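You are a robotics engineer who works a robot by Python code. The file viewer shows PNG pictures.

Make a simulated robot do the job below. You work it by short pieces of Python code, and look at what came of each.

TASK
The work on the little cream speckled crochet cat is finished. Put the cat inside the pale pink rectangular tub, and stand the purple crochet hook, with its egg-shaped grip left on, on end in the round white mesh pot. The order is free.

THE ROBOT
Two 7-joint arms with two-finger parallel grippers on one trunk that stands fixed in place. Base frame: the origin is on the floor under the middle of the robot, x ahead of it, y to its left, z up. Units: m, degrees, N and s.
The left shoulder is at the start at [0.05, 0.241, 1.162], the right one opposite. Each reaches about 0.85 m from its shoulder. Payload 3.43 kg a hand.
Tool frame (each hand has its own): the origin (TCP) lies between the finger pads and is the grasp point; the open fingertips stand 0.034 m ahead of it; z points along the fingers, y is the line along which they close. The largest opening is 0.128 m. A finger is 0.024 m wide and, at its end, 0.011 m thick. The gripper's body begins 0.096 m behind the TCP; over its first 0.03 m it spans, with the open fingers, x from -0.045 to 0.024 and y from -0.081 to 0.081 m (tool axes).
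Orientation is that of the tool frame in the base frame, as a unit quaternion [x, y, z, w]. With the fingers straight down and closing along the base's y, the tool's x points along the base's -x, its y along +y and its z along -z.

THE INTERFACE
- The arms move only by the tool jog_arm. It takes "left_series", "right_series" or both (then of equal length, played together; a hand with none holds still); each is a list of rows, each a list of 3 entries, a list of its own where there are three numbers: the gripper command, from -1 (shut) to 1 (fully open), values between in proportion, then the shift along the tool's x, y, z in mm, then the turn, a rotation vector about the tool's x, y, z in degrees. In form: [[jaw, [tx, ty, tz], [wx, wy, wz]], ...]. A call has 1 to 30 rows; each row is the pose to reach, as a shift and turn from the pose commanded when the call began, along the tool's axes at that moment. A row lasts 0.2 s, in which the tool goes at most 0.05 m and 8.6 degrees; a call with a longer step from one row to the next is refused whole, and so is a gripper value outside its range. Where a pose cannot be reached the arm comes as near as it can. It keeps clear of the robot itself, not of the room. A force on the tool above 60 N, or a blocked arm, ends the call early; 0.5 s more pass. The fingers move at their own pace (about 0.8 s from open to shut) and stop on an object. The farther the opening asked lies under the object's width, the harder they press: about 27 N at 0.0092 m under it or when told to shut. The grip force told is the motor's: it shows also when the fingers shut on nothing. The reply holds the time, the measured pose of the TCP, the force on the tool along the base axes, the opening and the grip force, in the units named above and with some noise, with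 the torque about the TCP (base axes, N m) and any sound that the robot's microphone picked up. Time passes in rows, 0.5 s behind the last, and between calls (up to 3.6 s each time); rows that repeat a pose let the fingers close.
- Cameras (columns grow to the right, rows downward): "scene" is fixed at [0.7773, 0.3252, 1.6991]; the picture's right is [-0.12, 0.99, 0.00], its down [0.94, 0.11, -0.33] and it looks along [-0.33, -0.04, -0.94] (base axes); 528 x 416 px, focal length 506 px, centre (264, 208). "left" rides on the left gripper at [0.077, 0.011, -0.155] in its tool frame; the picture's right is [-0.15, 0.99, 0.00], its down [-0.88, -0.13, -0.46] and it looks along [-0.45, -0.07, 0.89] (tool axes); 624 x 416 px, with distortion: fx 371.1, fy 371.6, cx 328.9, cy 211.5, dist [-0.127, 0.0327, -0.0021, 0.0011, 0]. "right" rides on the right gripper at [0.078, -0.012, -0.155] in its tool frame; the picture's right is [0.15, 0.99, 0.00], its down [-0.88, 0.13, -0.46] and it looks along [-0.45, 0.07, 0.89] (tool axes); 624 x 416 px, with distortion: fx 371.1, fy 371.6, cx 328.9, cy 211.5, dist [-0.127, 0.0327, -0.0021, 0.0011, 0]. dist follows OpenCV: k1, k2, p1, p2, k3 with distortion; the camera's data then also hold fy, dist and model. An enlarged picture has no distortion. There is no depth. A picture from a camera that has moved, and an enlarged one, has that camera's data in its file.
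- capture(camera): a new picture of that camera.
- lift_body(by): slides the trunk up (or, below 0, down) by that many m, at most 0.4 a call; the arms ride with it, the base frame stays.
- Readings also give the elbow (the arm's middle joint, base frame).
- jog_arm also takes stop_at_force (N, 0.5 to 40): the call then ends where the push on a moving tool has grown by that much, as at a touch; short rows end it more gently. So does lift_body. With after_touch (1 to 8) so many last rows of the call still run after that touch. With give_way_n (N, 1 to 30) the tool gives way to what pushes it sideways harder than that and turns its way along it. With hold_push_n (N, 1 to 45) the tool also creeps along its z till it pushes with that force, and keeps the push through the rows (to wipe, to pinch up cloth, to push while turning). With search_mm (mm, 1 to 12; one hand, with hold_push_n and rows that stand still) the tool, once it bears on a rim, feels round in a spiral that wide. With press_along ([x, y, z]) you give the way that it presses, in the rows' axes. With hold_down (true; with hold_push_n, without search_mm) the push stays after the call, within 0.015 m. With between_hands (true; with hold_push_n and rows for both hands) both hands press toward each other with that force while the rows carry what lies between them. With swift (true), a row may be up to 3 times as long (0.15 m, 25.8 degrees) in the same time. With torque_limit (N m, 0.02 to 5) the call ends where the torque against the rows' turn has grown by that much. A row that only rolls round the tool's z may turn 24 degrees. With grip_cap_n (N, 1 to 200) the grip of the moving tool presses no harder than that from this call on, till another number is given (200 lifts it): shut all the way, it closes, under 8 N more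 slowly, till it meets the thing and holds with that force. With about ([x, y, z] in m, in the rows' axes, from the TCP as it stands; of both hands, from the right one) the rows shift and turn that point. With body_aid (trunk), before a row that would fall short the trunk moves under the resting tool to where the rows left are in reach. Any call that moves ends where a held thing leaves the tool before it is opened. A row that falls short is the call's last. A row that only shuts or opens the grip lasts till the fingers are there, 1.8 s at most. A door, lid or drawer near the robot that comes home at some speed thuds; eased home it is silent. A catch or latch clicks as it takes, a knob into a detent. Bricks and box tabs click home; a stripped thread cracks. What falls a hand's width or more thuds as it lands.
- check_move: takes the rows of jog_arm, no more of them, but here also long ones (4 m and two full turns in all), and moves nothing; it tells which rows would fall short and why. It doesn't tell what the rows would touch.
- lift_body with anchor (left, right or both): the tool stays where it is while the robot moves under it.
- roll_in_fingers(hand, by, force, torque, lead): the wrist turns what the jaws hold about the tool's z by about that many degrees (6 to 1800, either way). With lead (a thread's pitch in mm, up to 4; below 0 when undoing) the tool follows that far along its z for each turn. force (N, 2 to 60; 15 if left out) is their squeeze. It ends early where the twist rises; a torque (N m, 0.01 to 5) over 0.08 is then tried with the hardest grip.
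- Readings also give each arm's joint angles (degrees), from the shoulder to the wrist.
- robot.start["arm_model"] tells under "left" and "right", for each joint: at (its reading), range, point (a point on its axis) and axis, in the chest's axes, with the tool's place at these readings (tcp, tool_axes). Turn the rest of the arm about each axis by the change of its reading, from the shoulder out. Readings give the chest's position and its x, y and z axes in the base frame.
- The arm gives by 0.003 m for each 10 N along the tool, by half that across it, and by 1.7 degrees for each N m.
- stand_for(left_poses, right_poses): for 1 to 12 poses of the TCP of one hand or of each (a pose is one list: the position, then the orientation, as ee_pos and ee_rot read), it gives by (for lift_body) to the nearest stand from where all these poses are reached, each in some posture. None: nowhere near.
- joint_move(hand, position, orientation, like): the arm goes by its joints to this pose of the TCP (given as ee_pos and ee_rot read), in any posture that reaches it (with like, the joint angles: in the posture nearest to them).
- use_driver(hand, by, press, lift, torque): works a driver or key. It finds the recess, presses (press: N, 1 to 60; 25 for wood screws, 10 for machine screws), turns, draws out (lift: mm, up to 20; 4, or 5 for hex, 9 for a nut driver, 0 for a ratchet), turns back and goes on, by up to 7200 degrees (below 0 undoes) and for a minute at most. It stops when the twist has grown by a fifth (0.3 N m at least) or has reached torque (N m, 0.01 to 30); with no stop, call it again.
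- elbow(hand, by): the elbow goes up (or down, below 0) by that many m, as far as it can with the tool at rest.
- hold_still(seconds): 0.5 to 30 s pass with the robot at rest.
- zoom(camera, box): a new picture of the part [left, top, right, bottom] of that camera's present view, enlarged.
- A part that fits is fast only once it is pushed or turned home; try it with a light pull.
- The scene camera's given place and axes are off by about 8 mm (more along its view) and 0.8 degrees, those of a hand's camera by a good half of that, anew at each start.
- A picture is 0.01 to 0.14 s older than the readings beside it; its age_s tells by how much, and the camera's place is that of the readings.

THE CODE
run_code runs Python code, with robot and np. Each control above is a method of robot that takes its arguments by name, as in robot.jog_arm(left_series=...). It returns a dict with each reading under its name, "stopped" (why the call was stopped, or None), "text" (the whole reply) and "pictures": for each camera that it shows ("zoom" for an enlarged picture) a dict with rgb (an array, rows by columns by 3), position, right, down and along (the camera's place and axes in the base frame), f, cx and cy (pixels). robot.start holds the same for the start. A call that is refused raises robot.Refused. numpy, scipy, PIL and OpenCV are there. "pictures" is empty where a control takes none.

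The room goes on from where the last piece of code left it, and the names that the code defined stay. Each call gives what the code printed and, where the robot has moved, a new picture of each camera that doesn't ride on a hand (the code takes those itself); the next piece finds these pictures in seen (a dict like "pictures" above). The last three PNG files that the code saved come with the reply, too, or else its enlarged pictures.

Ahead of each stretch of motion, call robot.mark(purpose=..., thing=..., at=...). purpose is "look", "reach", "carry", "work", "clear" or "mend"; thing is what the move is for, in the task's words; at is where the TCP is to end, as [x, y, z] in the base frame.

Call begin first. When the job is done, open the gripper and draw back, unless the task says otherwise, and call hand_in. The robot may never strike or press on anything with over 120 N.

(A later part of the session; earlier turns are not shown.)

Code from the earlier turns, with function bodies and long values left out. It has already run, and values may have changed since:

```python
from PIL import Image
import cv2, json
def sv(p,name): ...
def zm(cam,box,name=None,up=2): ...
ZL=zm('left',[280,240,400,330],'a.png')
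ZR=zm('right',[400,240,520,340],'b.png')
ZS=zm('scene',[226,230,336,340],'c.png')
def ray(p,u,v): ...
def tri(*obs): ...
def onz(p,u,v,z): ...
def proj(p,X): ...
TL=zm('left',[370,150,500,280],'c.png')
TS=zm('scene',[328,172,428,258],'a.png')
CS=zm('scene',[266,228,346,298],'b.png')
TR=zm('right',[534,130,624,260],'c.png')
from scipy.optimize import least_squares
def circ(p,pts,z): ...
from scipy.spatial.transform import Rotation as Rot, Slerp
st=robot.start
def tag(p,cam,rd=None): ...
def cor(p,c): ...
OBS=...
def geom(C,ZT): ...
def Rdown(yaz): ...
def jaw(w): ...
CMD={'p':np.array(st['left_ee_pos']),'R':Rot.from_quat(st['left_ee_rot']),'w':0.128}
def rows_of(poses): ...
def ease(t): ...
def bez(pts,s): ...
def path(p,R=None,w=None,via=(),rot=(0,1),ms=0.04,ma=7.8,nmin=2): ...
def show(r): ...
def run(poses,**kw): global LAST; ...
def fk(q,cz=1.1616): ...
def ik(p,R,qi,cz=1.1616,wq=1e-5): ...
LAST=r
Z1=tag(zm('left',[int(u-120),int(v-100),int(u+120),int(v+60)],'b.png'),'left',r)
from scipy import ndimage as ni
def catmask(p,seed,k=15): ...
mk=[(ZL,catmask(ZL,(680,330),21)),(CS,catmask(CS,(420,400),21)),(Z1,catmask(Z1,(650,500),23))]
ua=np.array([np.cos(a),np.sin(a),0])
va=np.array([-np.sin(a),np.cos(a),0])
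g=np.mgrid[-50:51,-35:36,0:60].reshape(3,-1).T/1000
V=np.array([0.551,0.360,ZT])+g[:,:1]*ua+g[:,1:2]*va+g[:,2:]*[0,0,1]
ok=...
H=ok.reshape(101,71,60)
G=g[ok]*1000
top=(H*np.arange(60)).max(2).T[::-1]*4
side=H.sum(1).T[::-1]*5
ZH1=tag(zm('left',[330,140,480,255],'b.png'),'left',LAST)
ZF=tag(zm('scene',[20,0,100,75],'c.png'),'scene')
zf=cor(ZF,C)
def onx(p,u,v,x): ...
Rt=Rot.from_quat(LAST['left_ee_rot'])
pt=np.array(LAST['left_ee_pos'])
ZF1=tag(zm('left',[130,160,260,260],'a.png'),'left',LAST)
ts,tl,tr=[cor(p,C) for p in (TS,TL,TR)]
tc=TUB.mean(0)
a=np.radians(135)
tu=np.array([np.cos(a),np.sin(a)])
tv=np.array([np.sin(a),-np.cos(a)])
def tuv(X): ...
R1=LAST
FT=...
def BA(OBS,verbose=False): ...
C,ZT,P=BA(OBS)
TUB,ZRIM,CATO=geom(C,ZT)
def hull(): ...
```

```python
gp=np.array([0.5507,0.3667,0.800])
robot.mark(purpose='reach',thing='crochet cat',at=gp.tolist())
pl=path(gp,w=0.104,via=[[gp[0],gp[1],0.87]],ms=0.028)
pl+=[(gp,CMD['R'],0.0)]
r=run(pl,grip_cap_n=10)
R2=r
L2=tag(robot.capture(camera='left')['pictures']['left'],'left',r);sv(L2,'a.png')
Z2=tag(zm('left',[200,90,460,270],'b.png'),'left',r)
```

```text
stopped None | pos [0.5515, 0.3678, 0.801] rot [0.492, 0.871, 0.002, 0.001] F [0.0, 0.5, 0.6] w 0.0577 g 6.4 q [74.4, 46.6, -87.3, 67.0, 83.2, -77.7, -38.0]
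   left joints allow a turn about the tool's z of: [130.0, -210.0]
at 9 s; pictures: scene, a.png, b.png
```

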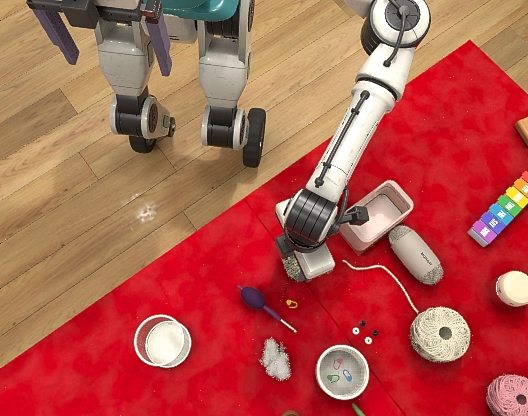

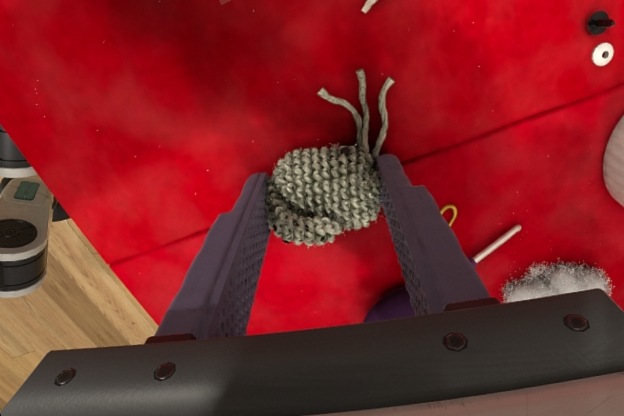

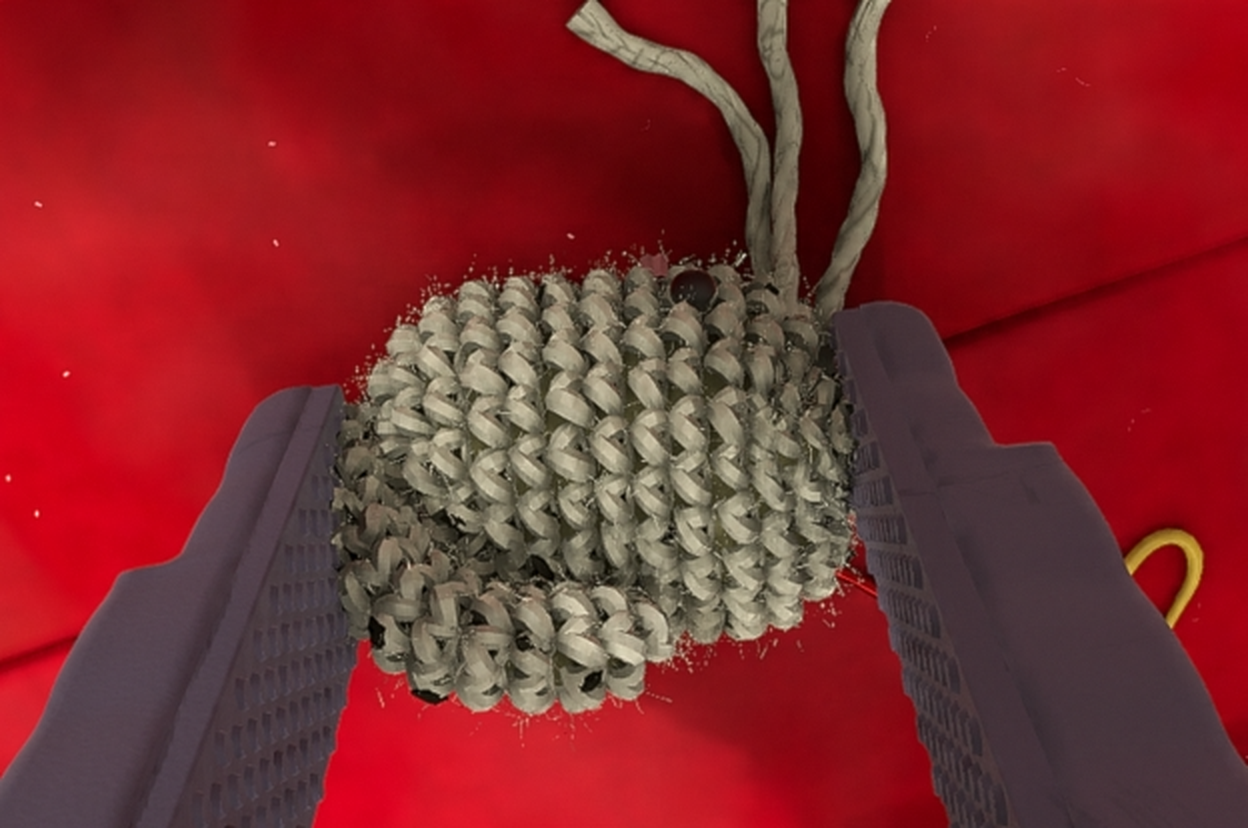

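```python
Z2b=tag(zm('left',[290,0,430,120],'c.png'),'left',R2)
Z2c=tag(zm('left',[420,180,560,280],None),'left',R2)
robot.mark(purpose='carry',thing='crochet cat',at=[0.4487,0.505,0.812])
tp=np.array([0.4487,0.505,0.895])+Rdown(135).apply([0.004,0,0])
pl=path(tp,Rdown(135),via=[[gp[0],gp[1],0.93],[gp[0]-0.02,gp[1]+0.03,0.94]],rot=(0.12,1),ma=8.2)
print(len(pl),robot.check_move(left_series=rows_of(pl))['text'])
r=run(pl);R3=r
L3=tag(robot.capture(camera='left')['pictures']['left'],'left',r);sv(L3,'a.png')
Z3=tag(zm('left',[190,60,470,270],'b.png'),'left',r)
```

```text
20 every row is in reach
stopped None | pos [0.4462, 0.5021, 0.8955] rot [-0.382, 0.924, -0.001, 0.0] F [0.5, -0.9, 0.7] w 0.0552 g 7.9 q [79.5, 75.1, -82.4, 85.1, 87.7, -87.2, 54.8]
   left joints allow a turn about the tool's z of: [220.0, -110.0]
at 14 s; pictures: scene, c.png, a.png, b.png
```

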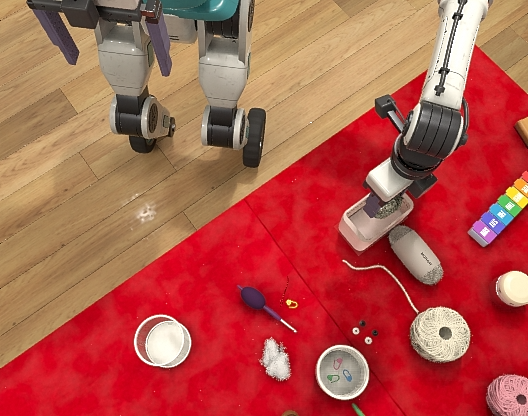

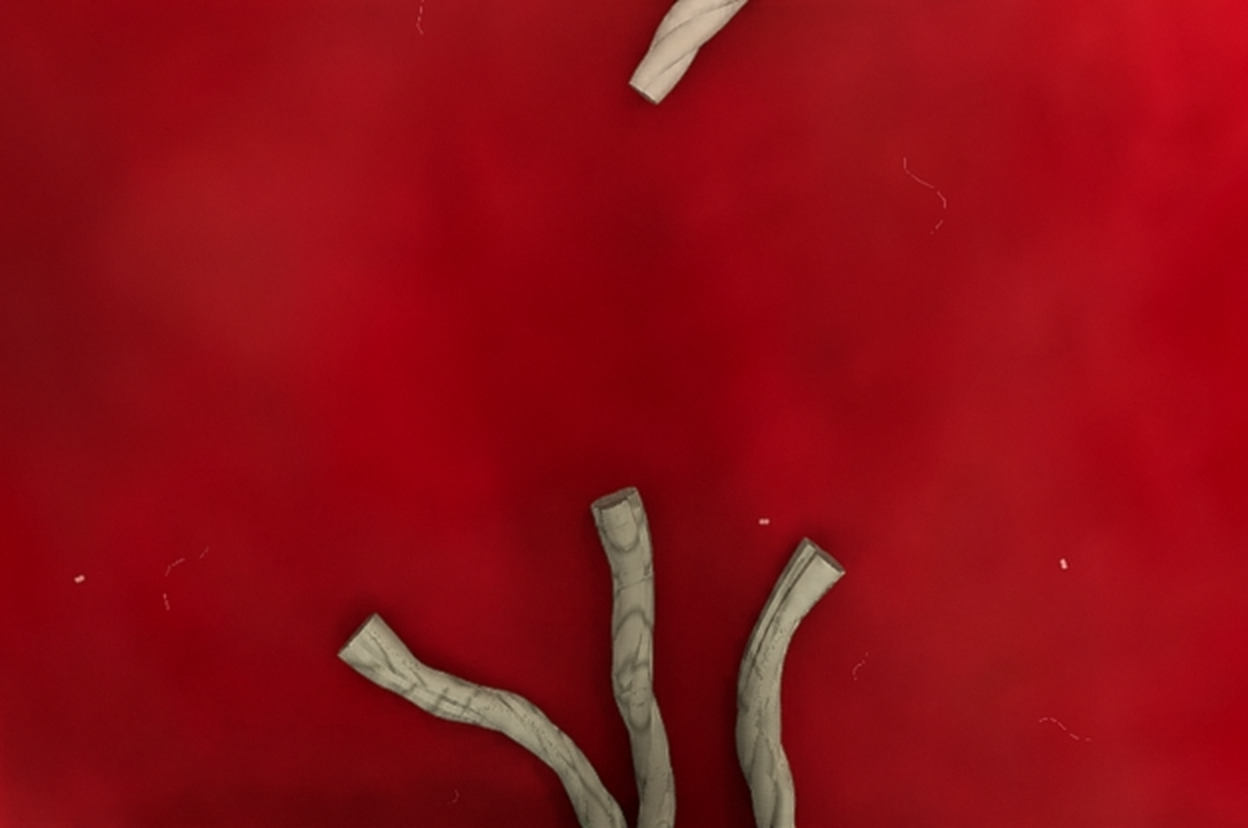

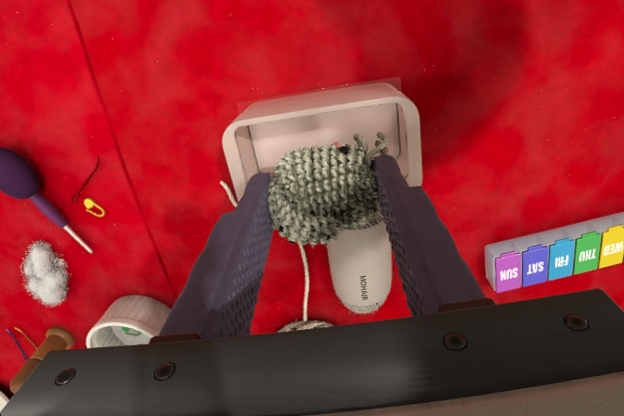

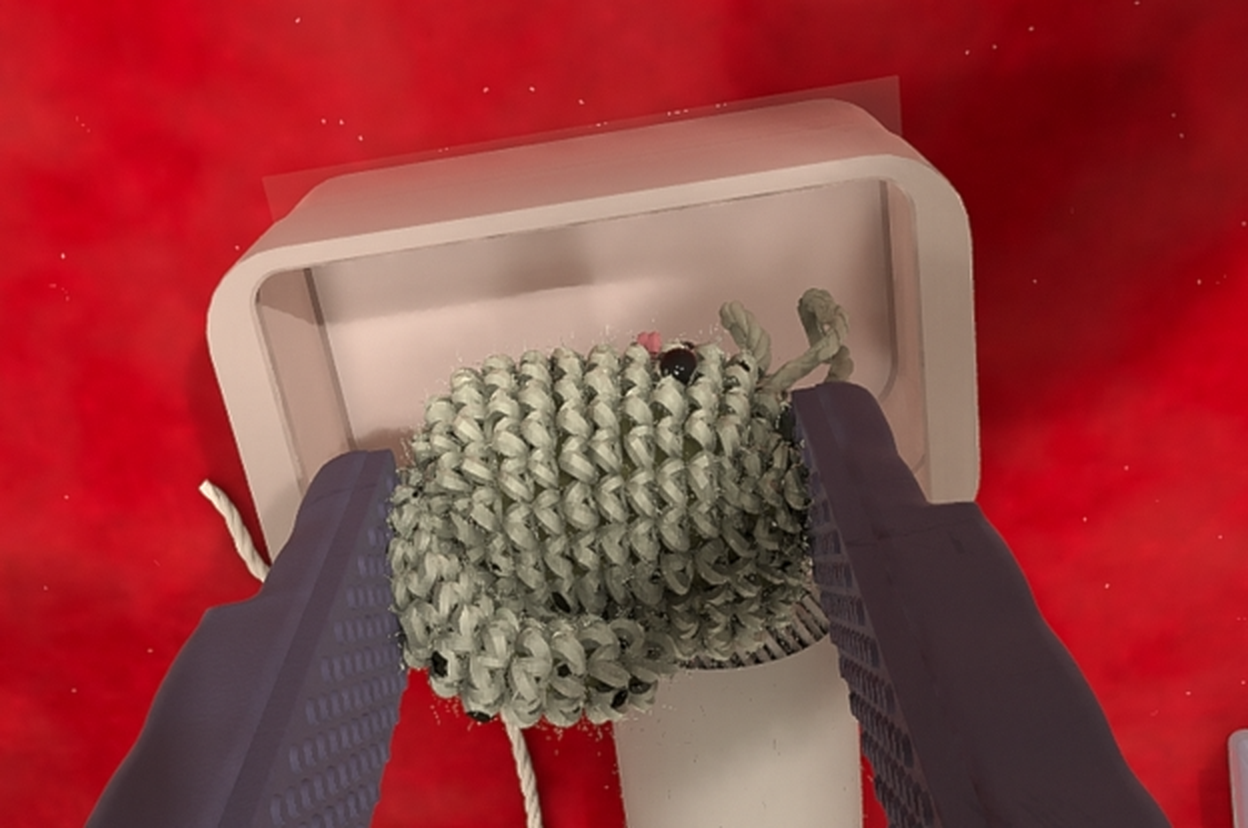

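```python
OBS['yarn'][1].extend([(Z2b,642,94),(Z3,204,485)])
OBS['c1'][1].append((Z3,263,177))
OBS['c3']=(0.0005,[(Z3,898,75),(TR,1012,70)])
C,ZT,P=BA(OBS)
z3=cor(Z3,C)
ts,tl,tr=[cor(p,C) for p in (TS,TL,TR)]
X,e=tri((ts,222,405),(tl,388,546),(tr,703,497),(z3,265,280));print(X,e);zr=X[2]-0.0005
Rt=Rot.from_quat(R3['left_ee_rot']);pt=np.array(R3['left_ee_pos'])
for a in [(262,330),(300,480),(917,230),(927,480),(350,260),(840,183)]: print(a,1000*Rt.inv().apply(onz(z3,*a,zr)-pt))
for a in [(830,362),(470,645)]: print('far',1000*Rt.inv().apply(onz(ts,*a,zr)-pt))
for a in [(560,350),(740,660)]: print('cat',1000*Rt.inv().apply(onz(z3,*a,pt[2]-0.031)-pt))
_=zm('scene',[328,172,428,258],'a.png')
ZH3=tag(zm('left',[0,130,140,280],'b.png'),'left',R3)
```

```text
ft [ 0. -1.]
ft [-0. -2.]
ft [-2. -1.]
ft [ 1. -1.]
ft [-1. -0.]
ft [ 0. -1.]
zt 0.7482761517624312 finger [0.0116 0.0632 0.0327] 
 [[ 1.7586  1.2867 10.5423  0.471  -0.2821  0.8588]
 [ 1.6375  2.3831  2.979  -0.2268 -0.271   0.3289]
 [-7.9394  3.9814 11.0058  0.0328 -0.551   0.487 ]]
needle [0.6394 0.3466 0.7492] 1.0
marker [0.6299 0.3611 0.7507] 4.0
butt [0.6163 0.2632 0.7704] 2.0
egg [0.6338 0.2941 0.7643] 2.0
neck [0.6646 0.3506 0.7562] 4.0
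tip [0.6822 0.3807 0.75  ] 1.0
wh1 [0.531  0.4089 0.7498] 2.0
wh2 [0.5457 0.428  0.7499] 2.0
wh3 [0.5632 0.432  0.7499] 3.0
yarn [0.5366 0.4557 0.7498] 5.0
c1 [0.4692 0.4318 0.749 ] 2.0
c2 [0.5223 0.4849 0.7487] 1.0
d1 [0.3977 0.4556 0.7485] 3.0
d2 [0.6874 0.1718 0.7483] 1.0
d3 [0.6965 0.2178 0.7483] 1.0
d4 [0.6963 0.0841 0.7484] 1.0
d5 [0.7793 0.0784 0.7484] 1.0
d6 [0.7377 0.2169 0.7482] 1.0
d7 [0.7844 0.214  0.7483] 1.0
eye [0.5551 0.3895 0.7689] 1.0
ear [0.5806 0.3907 0.7824] 6.0
tailtip [0.5572 0.3508 0.7943] 5.0
d8 [0.6978 0.269  0.748 ] 3.0
c3 [0.377  0.5239 0.749 ] 4.0
[0.4641 0.4453 0.8176] [np.float64(0.3), np.float64(0.1), np.float64(1.1), np.float64(0.9)]
(262, 330) [ 19.7208 -54.6718  78.559 ]
(300, 480) [ -7.3461 -55.2638  78.5395]
(917, 230) [19.5836 53.8148 78.3584]
(927, 480) [-24.1703  53.0394  78.3264]
(350, 260) [ 28.8301 -37.4671  78.5342]
(840, 183) [28.8617 42.1714 78.387 ]
far [-36.4521  47.1173  78.328 ]
far [-37.1856 -45.8721  78.4993]
cat [23.0117 -2.2936 31.0219]
cat [-27.6852  15.9181  30.9495]
at 14 s; pictures: a.png, b.png
```

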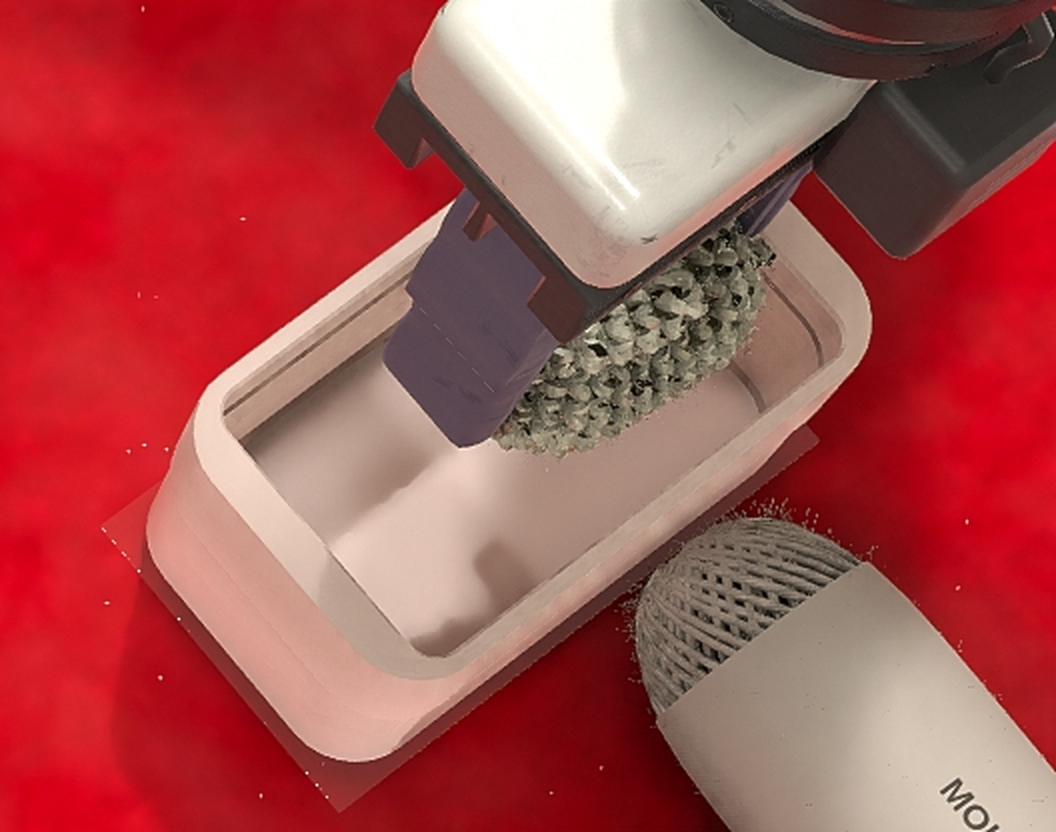

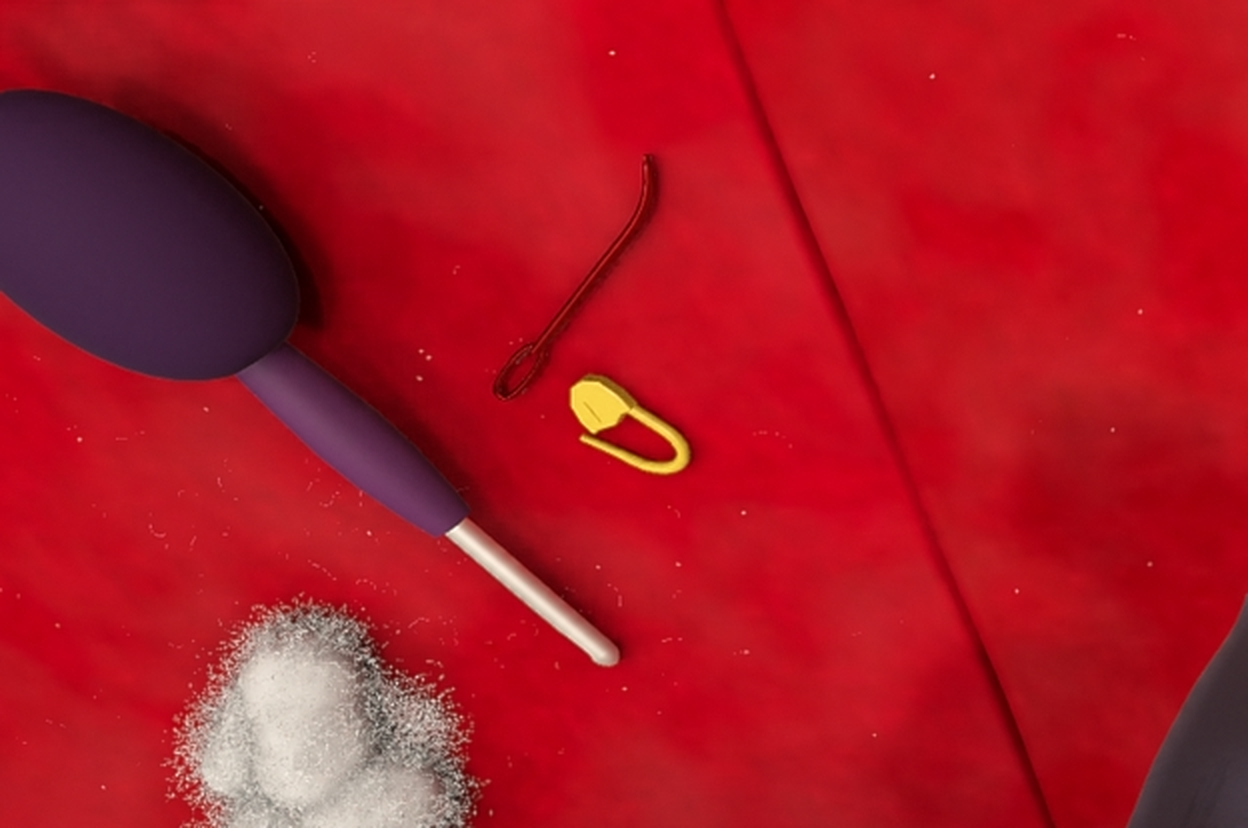

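```python
dp=CMD['p']+CMD['R'].apply([-0.001,-0.0007,0]);dp[2]=0.806
robot.mark(purpose='carry',thing='crochet cat',at=dp.tolist())
pl=path(dp,ms=0.016)
r=run(pl)
if not r['stopped'] and abs(r['left_wrist_force'][2])<4:
    robot.mark(purpose='clear',thing='crochet cat',at=[dp[0],dp[1],0.89])
    r=run([(dp,CMD['R'],0.073)])
R4=r
Z4=tag(zm('left',[130,60,530,330],'a.png'),'left',r)
_=zm('scene',[328,172,428,258],'b.png')
```

```text
stopped None | pos [0.4471, 0.5032, 0.8063] rot [-0.382, 0.924, 0.001, 0.001] F [-0.2, 0.0, -0.2] w 0.0552 g 8.9 q [69.4, 71.8, -85.0, 80.8, 85.8, -74.6, 54.2]
   left joints allow a turn about the tool's z of: [220.0, -110.0]
stopped None | pos [0.447, 0.5032, 0.8062] rot [-0.382, 0.924, 0.001, 0.001] F [0.1, -0.1, 0.9] w 0.0732 g 0.2 q [69.4, 71.8, -85.0, 80.8, 85.9, -74.5, 54.2]
   left joints allow a turn about the tool's z of: [220.0, -110.0]
at 17 s; pictures: scene, a.png, b.png
```

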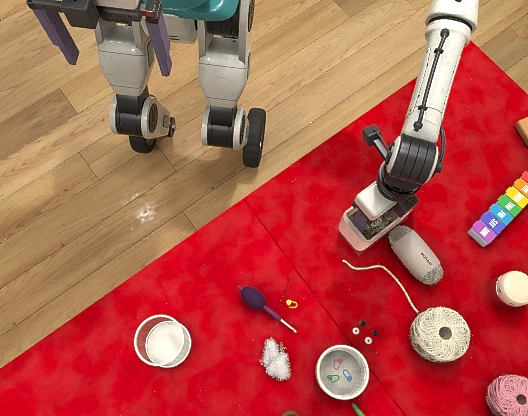

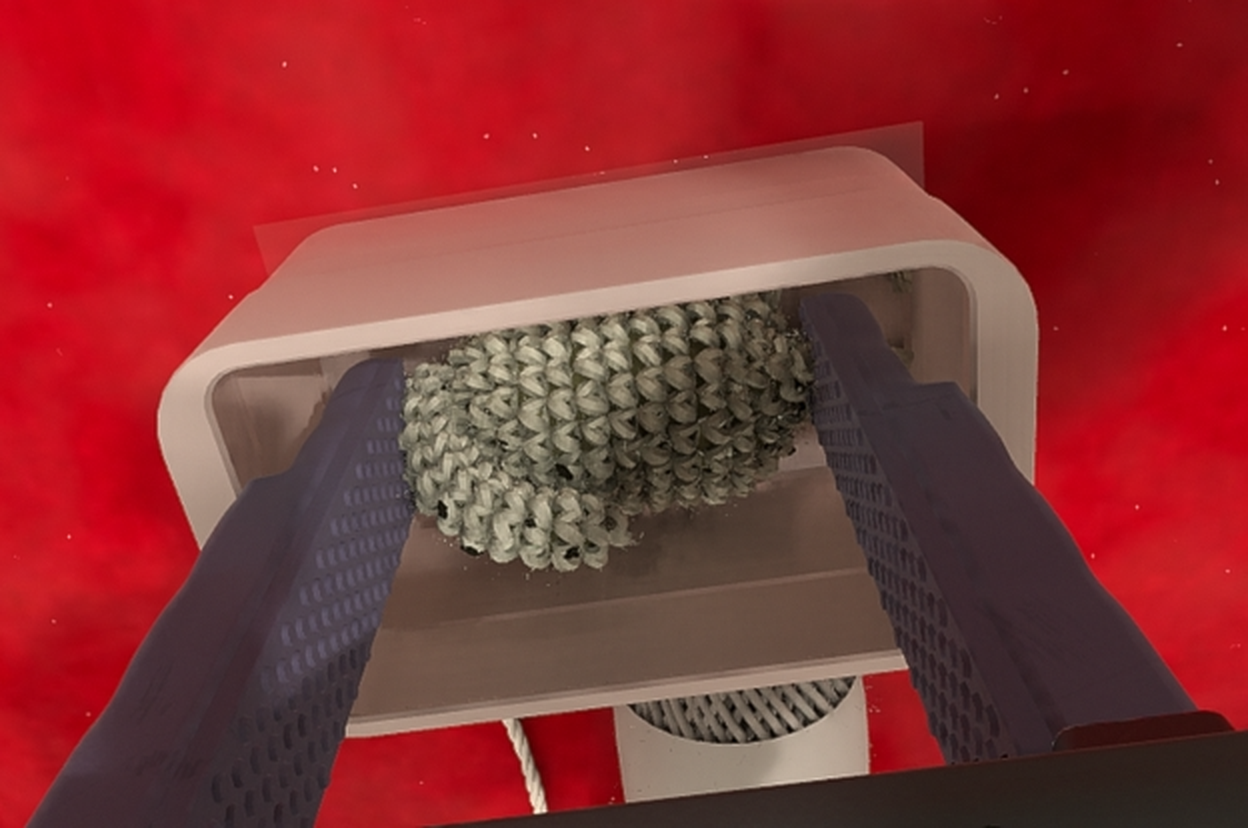

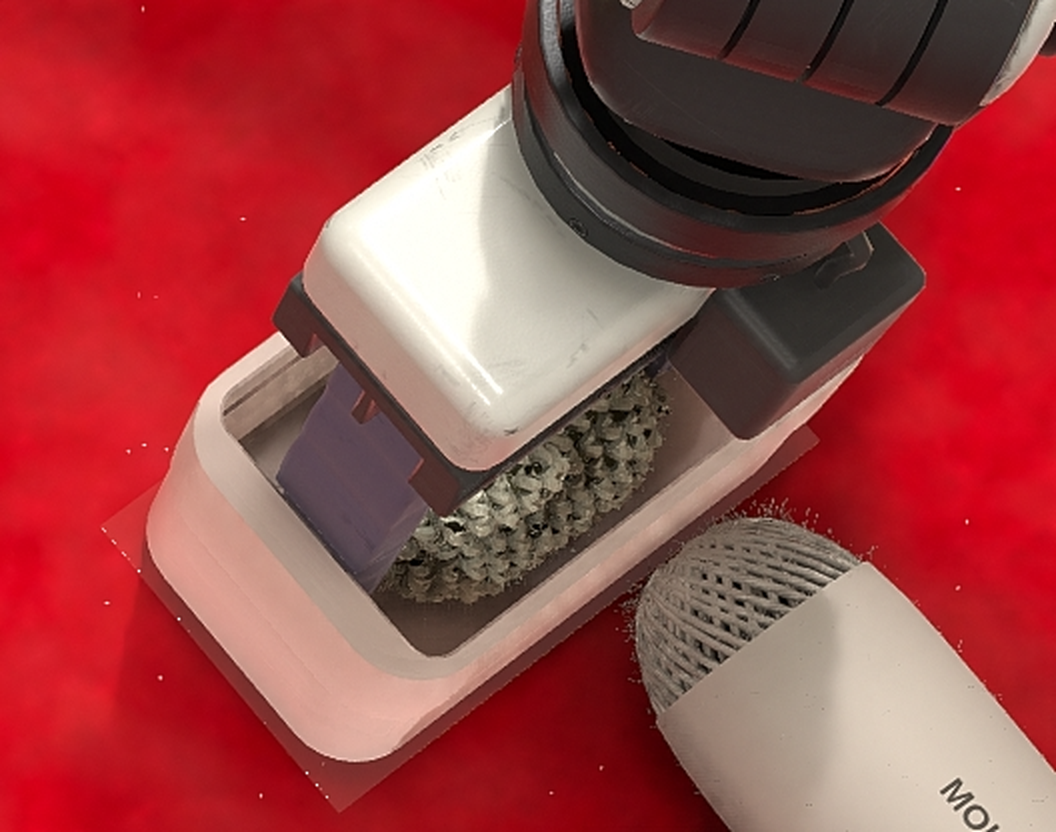

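```python
robot.mark(purpose='clear',thing='crochet cat',at=[dp[0],dp[1],0.872])
pl=[(dp+[0,0,dz/1000],CMD['R'],w) for dz,w in [(4,.073),(7,.073),(9,.084),(10.5,.084),(12,.084),(14,.084),(18,.084),(26,.084),(38,.084),(53,.084),(66,.084)]]
r=run(pl);R5=r
Z5=tag(zm('left',[160,40,500,280],'a.png'),'left',r)
_=zm('scene',[328,172,428,258],'b.png')
```

```text
stopped None | pos [0.4466, 0.5028, 0.8714] rot [-0.382, 0.924, 0.001, 0.002] F [-0.1, 0.1, 0.4] w 0.0842 g 0.0 q [74.8, 74.5, -80.7, 84.7, 86.4, -84.2, 55.0]
   left joints allow a turn about the tool's z of: [220.0, -110.0]
at 20 s; pictures: scene, a.png, b.png
```

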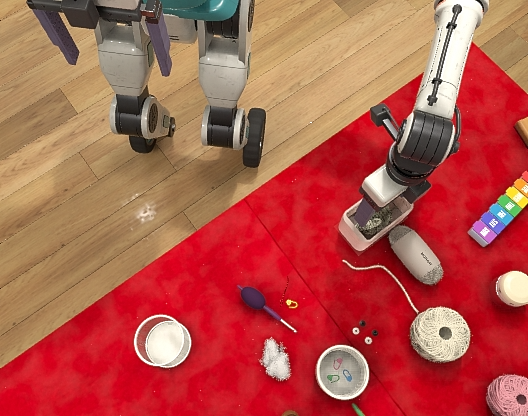

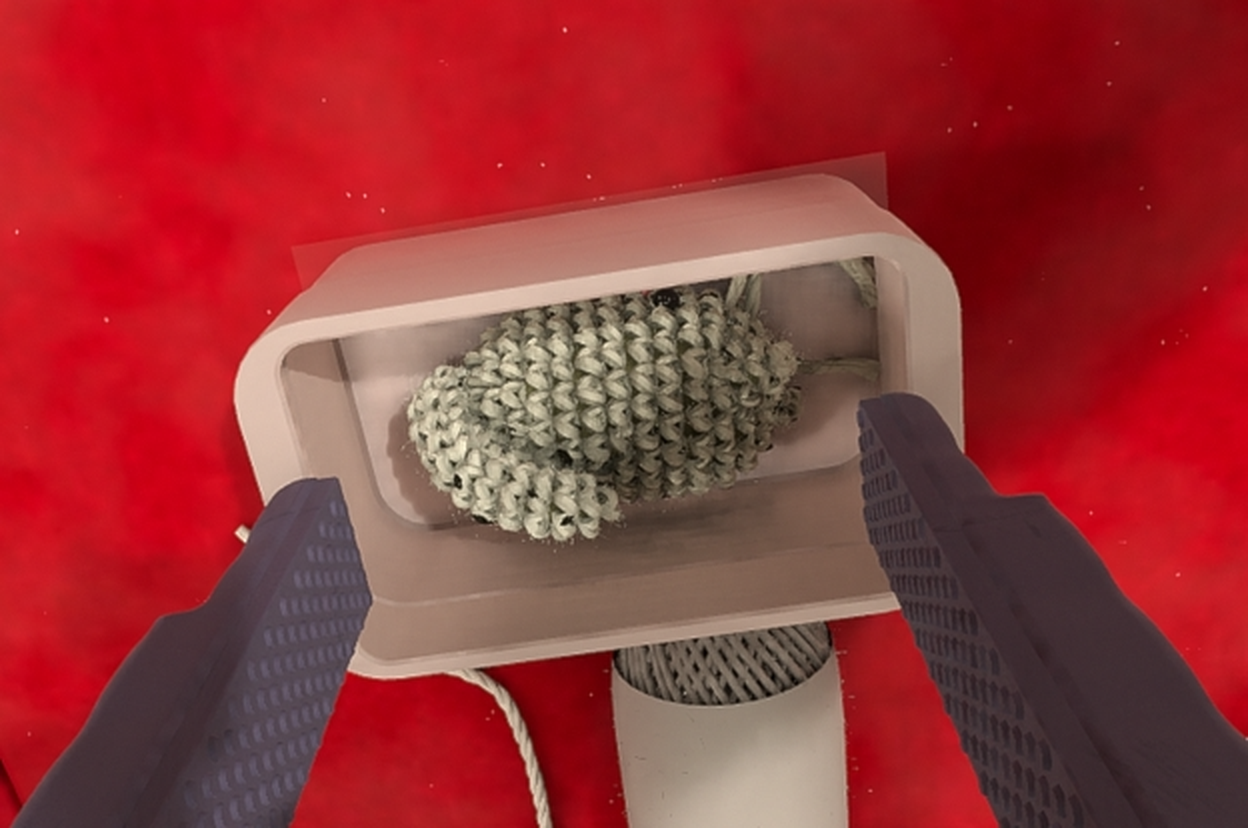

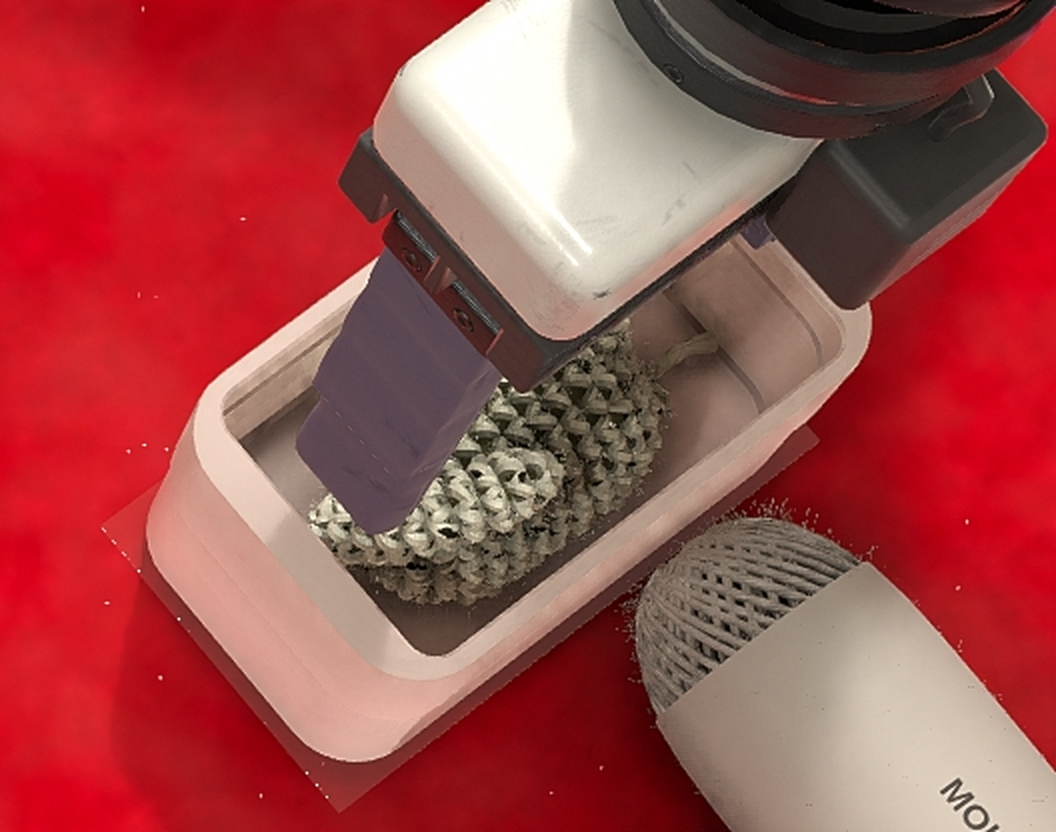

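```python
OBS['c1'][1].extend([(Z4,254,227),(Z5,292,247)]);OBS['c3'][1].extend([(Z4,922,121),(Z5,884,152)])
OBS['needle'][1].append((ZH3,499,398));OBS['neck'][1].append((ZH3,455,524));OBS['tip'][1].append((ZH3,607,654));OBS['d8'][1].append((ZH3,79,439))
C,ZT,P=BA(OBS)
hd=P['tip']-P['butt'];hd/=np.linalg.norm(hd);haz=np.degrees(np.arctan2(hd[1],hd[0]));print(hd,haz,np.degrees(np.arcsin(hd[2])))
Rh=Rdown(haz+90)*Rot.from_euler('y',-30,degrees=True)
EGT=np.array([0.001,0,0.0245])
eg=P['egg']-Rh.apply(EGT)
Rp=Rdown(-47+270)*Rot.from_euler('y',51,degrees=True)
pp=np.array([0.7365,0.152,0.853])-Rp.apply(EGT)
pre=eg-Rh.apply([0,0,0.055])
pl=path(pre,Rh,0.06,via=[CMD['p']+[0.03,-0.06,0.04],pre-Rh.apply([0,0,0.07])],ms=0.042)
print(len(pl),robot.check_move(left_series=rows_of(pl+[(eg,Rh,0),(eg+[0,0,0.1],Rh,0),(pp+[0,0,0.12],Rp,0),(pp,Rp,0),(pp-Rp.apply([0,0,0.08])+[0,0,0.03],Rp,0)]))['text'])
```

```text
ft [-4.  0.]
ft [-4. -1.]
ft [-4. -1.]
ft [-2. -2.]
ft [-2. -0.]
ft [ 1. -3.]
zt 0.7463755102848811 finger [0.0118 0.0644 0.0331] 
 [[-2.4035  5.5372 14.2059  0.3448 -0.612   1.2425]
 [ 2.3349  3.0851 -0.5953 -0.164  -0.0189  0.3144]
 [-8.279   3.1871 11.3585  0.0843 -0.6277  0.2423]]
needle [0.6401 0.3461 0.7485] 20.0
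marker [0.6305 0.3619 0.7488] 4.0
butt [0.6168 0.2632 0.7694] 3.0
egg [0.6343 0.2944 0.7631] 4.0
neck [0.6647 0.3507 0.7565] 17.0
tip [0.6819 0.3799 0.7515] 9.0
wh1 [0.5307 0.4098 0.7479] 3.0
wh2 [0.5455 0.4291 0.748 ] 4.0
wh3 [0.5631 0.4333 0.748 ] 2.0
yarn [0.5366 0.4571 0.7479] 16.0
c1 [0.4694 0.4311 0.7478] 7.0
c2 [0.5219 0.4858 0.7468] 1.0
d1 [0.3971 0.456  0.7465] 3.0
d2 [0.6894 0.1726 0.7465] 1.0
d3 [0.6983 0.2188 0.7464] 1.0
d4 [0.6989 0.0844 0.7465] 1.0
d5 [0.7823 0.0791 0.7465] 1.0
d6 [0.7396 0.2181 0.7463] 0.0
d7 [0.7867 0.2155 0.7464] 1.0
eye [0.555  0.3904 0.7672] 2.0
ear [0.5807 0.3916 0.781 ] 5.0
tailtip [0.5573 0.3513 0.7931] 7.0
d8 [0.7002 0.2737 0.7439] 44.0
c3 [0.3761 0.5242 0.747 ] 5.0
[ 0.4831  0.8655 -0.1328] 60.83039106464417 -7.629428464029435
13 every row is in reach
at 20 s; pictures: scene
```

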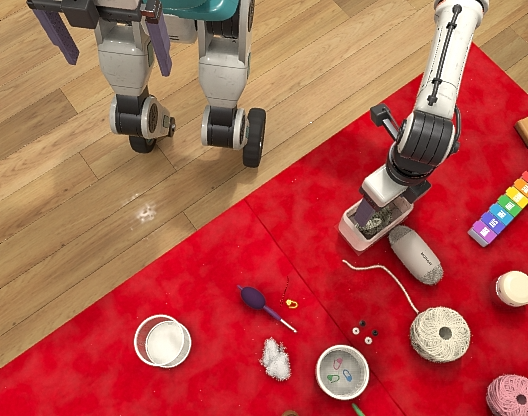

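```python
OBS['d8'][1].pop()
C,ZT,P=BA(OBS)
hd=P['tip']-P['butt'];hd/=np.linalg.norm(hd);haz=np.degrees(np.arctan2(hd[1],hd[0]));print(hd,haz,np.degrees(np.arcsin(hd[2])))
Rh=Rdown(haz+90)*Rot.from_euler('y',-30,degrees=True)
eg=P['egg']-Rh.apply(EGT);pre=eg-Rh.apply([0,0,0.055])
robot.mark(purpose='reach',thing='purple crochet hook',at=eg.tolist())
pl=path(pre,Rh,0.06,via=[CMD['p']+[0.03,-0.06,0.04],pre-Rh.apply([0,0,0.07])],ms=0.042)
r=run(pl);R6=r
L6=tag(robot.capture(camera='left')['pictures']['left'],'left',r);sv(L6,'a.png')
Z6=tag(zm('left',[210,100,450,270],'b.png'),'left',r)
for n in ('butt','egg','neck','tip','needle','marker'): print(n,proj(cor(Z6,C),P[n]))
```

```text
ft [-0. -1.]
ft [-1. -2.]
ft [-2. -1.]
ft [ 0. -1.]
ft [-1. -0.]
ft [ 0. -1.]
zt 0.7492028765652583 finger [0.0116 0.0632 0.0327] 
 [[ 1.9575  0.3832 10.1627  0.5167 -0.254   0.8283]
 [ 1.877   2.4707  3.1185 -0.2082 -0.3551  0.332 ]
 [-8.0625  4.7744 10.9768  0.0404 -0.5657  0.5403]]
needle [0.6393 0.3465 0.7502] 2.0
marker [0.6298 0.361  0.7516] 4.0
butt [0.6162 0.2633 0.7713] 2.0
egg [0.6337 0.2941 0.7652] 3.0
neck [0.6644 0.3505 0.7569] 4.0
tip [0.6819 0.3804 0.7507] 2.0
wh1 [0.5311 0.4087 0.7508] 2.0
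wh2 [0.5458 0.4278 0.7508] 2.0
wh3 [0.5632 0.4319 0.7508] 3.0
yarn [0.5366 0.4555 0.7507] 5.0
c1 [0.4696 0.4318 0.7499] 3.0
c2 [0.5225 0.4846 0.7496] 1.0
d1 [0.398  0.4555 0.7495] 2.0
d2 [0.6871 0.172  0.7493] 1.0
d3 [0.6963 0.2178 0.7492] 1.0
d4 [0.696  0.0843 0.7493] 1.0
d5 [0.7788 0.0786 0.7493] 1.0
d6 [0.7374 0.2169 0.7491] 1.0
d7 [0.7841 0.2141 0.7492] 1.0
eye [0.5551 0.3895 0.7697] 1.0
ear [0.5805 0.3906 0.7833] 6.0
tailtip [0.5572 0.3507 0.7952] 5.0
d8 [0.6976 0.269  0.7488] 4.0
c3 [0.3779 0.5237 0.7499] 4.0
[ 0.4833  0.8622 -0.1517] 60.730819663150974 -8.724983288062738
stopped None | pos [0.6147, 0.26, 0.835] rot [-0.487, 0.835, 0.13, 0.221] F [-0.1, 0.3, -0.1] w 0.0603 g 0.1 q [77.6, 24.2, -92.3, 67.9, 53.4, -87.9, 108.7]
   left joints allow a turn about the tool's z of: [290.0, -110.0]
butt [565.5122 128.3237]
egg [602.557  286.3002]
neck [656.0683 495.8096]
tip [670.5473 571.4377]
needle [762.3817 391.3447]
marker [858.7631 413.8027]
at 23 s; pictures: scene, a.png, b.png
```

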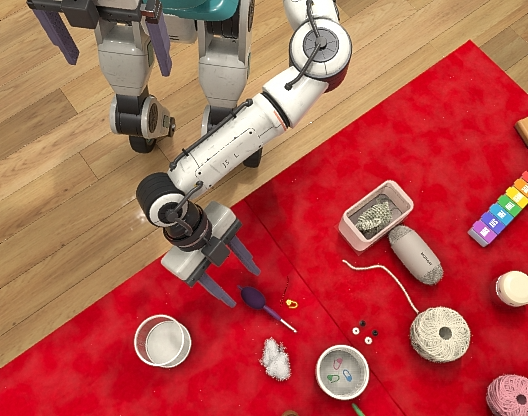

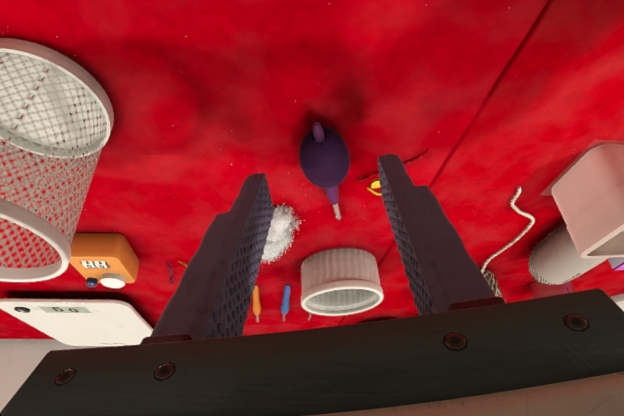

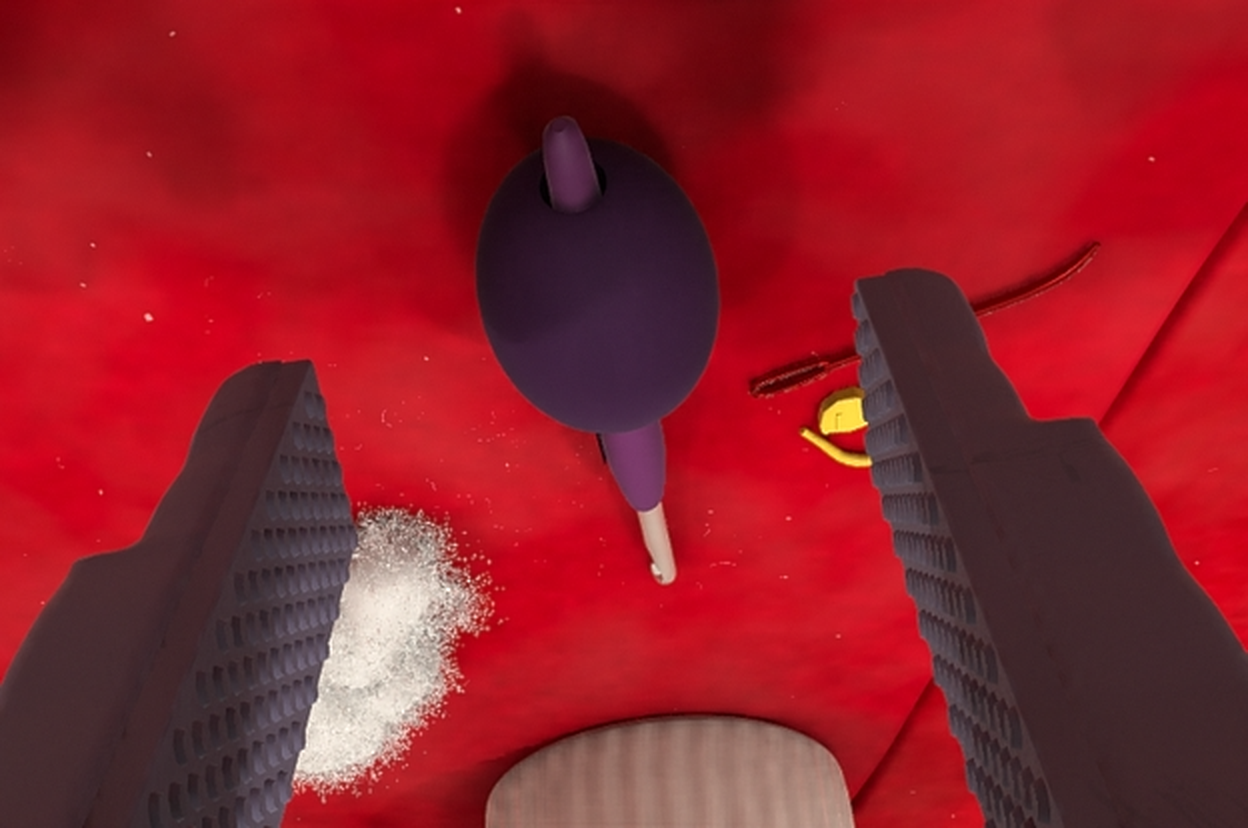

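```python
P6=tag(zm('left',[0,30,200,290],'c.png'),'left',R6)
OBS['butt'][1].append((Z6,561,130));OBS['egg'][1].append((Z6,597,285));OBS['tip'][1].append((Z6,665,573));OBS['needle'][1].append((Z6,753,391));OBS['d8'][1].append((Z6,149,317))
C,ZT,P=BA(OBS)
eg=P['egg']-Rh.apply(EGT)-(np.array(R6['left_ee_pos'])-CMD['p']);print(eg,np.array(R6['left_ee_pos'])-CMD['p'])
robot.mark(purpose='reach',thing='purple crochet hook',at=eg.tolist())
pl=path(eg,w=0.052,ms=0.014)+[(eg,Rh,0.0)]
r=run(pl,grip_cap_n=18);R7=r
Z7=tag(zm('left',[210,100,450,290],'b.png'),'left',r)
_=zm('scene',[210,250,330,350],'a.png')
for n in ('butt','egg','neck','tip'): print(n,proj(cor(Z7,C),P[n]))
```

```text
ft [-1. -1.]
ft [-1. -2.]
ft [-3. -1.]
ft [-0. -1.]
ft [-1. -0.]
ft [ 0. -1.]
zt 0.7494556833966398 finger [0.0116 0.0633 0.0322] 
 [[ 2.1314  0.6817 10.9928  0.4984 -0.2627  0.8251]
 [ 1.9204  2.5223  2.4557 -0.2202 -0.3511  0.3459]
 [-8.1358  4.277  10.4922  0.0178 -0.5668  0.527 ]]
needle [0.6399 0.3463 0.7502] 5.0
marker [0.6301 0.361  0.7518] 4.0
butt [0.6166 0.2632 0.7715] 2.0
egg [0.6341 0.2939 0.7652] 3.0
neck [0.6646 0.3505 0.7572] 4.0
tip [0.6824 0.3803 0.7509] 3.0
wh1 [0.5312 0.4088 0.751 ] 2.0
wh2 [0.546  0.4279 0.7511] 2.0
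wh3 [0.5634 0.4319 0.751 ] 3.0
yarn [0.5367 0.4557 0.7509] 5.0
c1 [0.4696 0.4319 0.7502] 4.0
c2 [0.5227 0.4847 0.7499] 1.0
d1 [0.3981 0.4556 0.7497] 2.0
d2 [0.6874 0.1719 0.7495] 1.0
d3 [0.6966 0.2177 0.7495] 1.0
d4 [0.6963 0.0842 0.7496] 1.0
d5 [0.7791 0.0784 0.7495] 1.0
d6 [0.7377 0.2168 0.7494] 1.0
d7 [0.7844 0.214  0.7494] 1.0
eye [0.5553 0.3895 0.77  ] 1.0
ear [0.5807 0.3907 0.7835] 6.0
tailtip [0.5574 0.3508 0.7955] 5.0
d8 [0.6978 0.2691 0.7493] 4.0
c3 [0.3778 0.5239 0.7501] 4.0
[0.6285 0.2842 0.7865] [ 0.     -0.0002  0.0004]
stopped None | pos [0.6282, 0.2844, 0.7857] rot [-0.488, 0.834, 0.132, 0.221] F [0.3, 0.6, -0.5] w 0.0332 g 15.3 q [74.1, 22.2, -94.6, 58.2, 52.6, -79.8, 105.5]
   left joints allow a turn about the tool's z of: [280.0, -70.0]
butt [573.6113 257.8836]
egg [612.9063 407.1426]
neck [669.0064 595.8098]
tip [680.1627 656.9096]
at 26 s; pictures: scene, c.png, b.png, a.png
```

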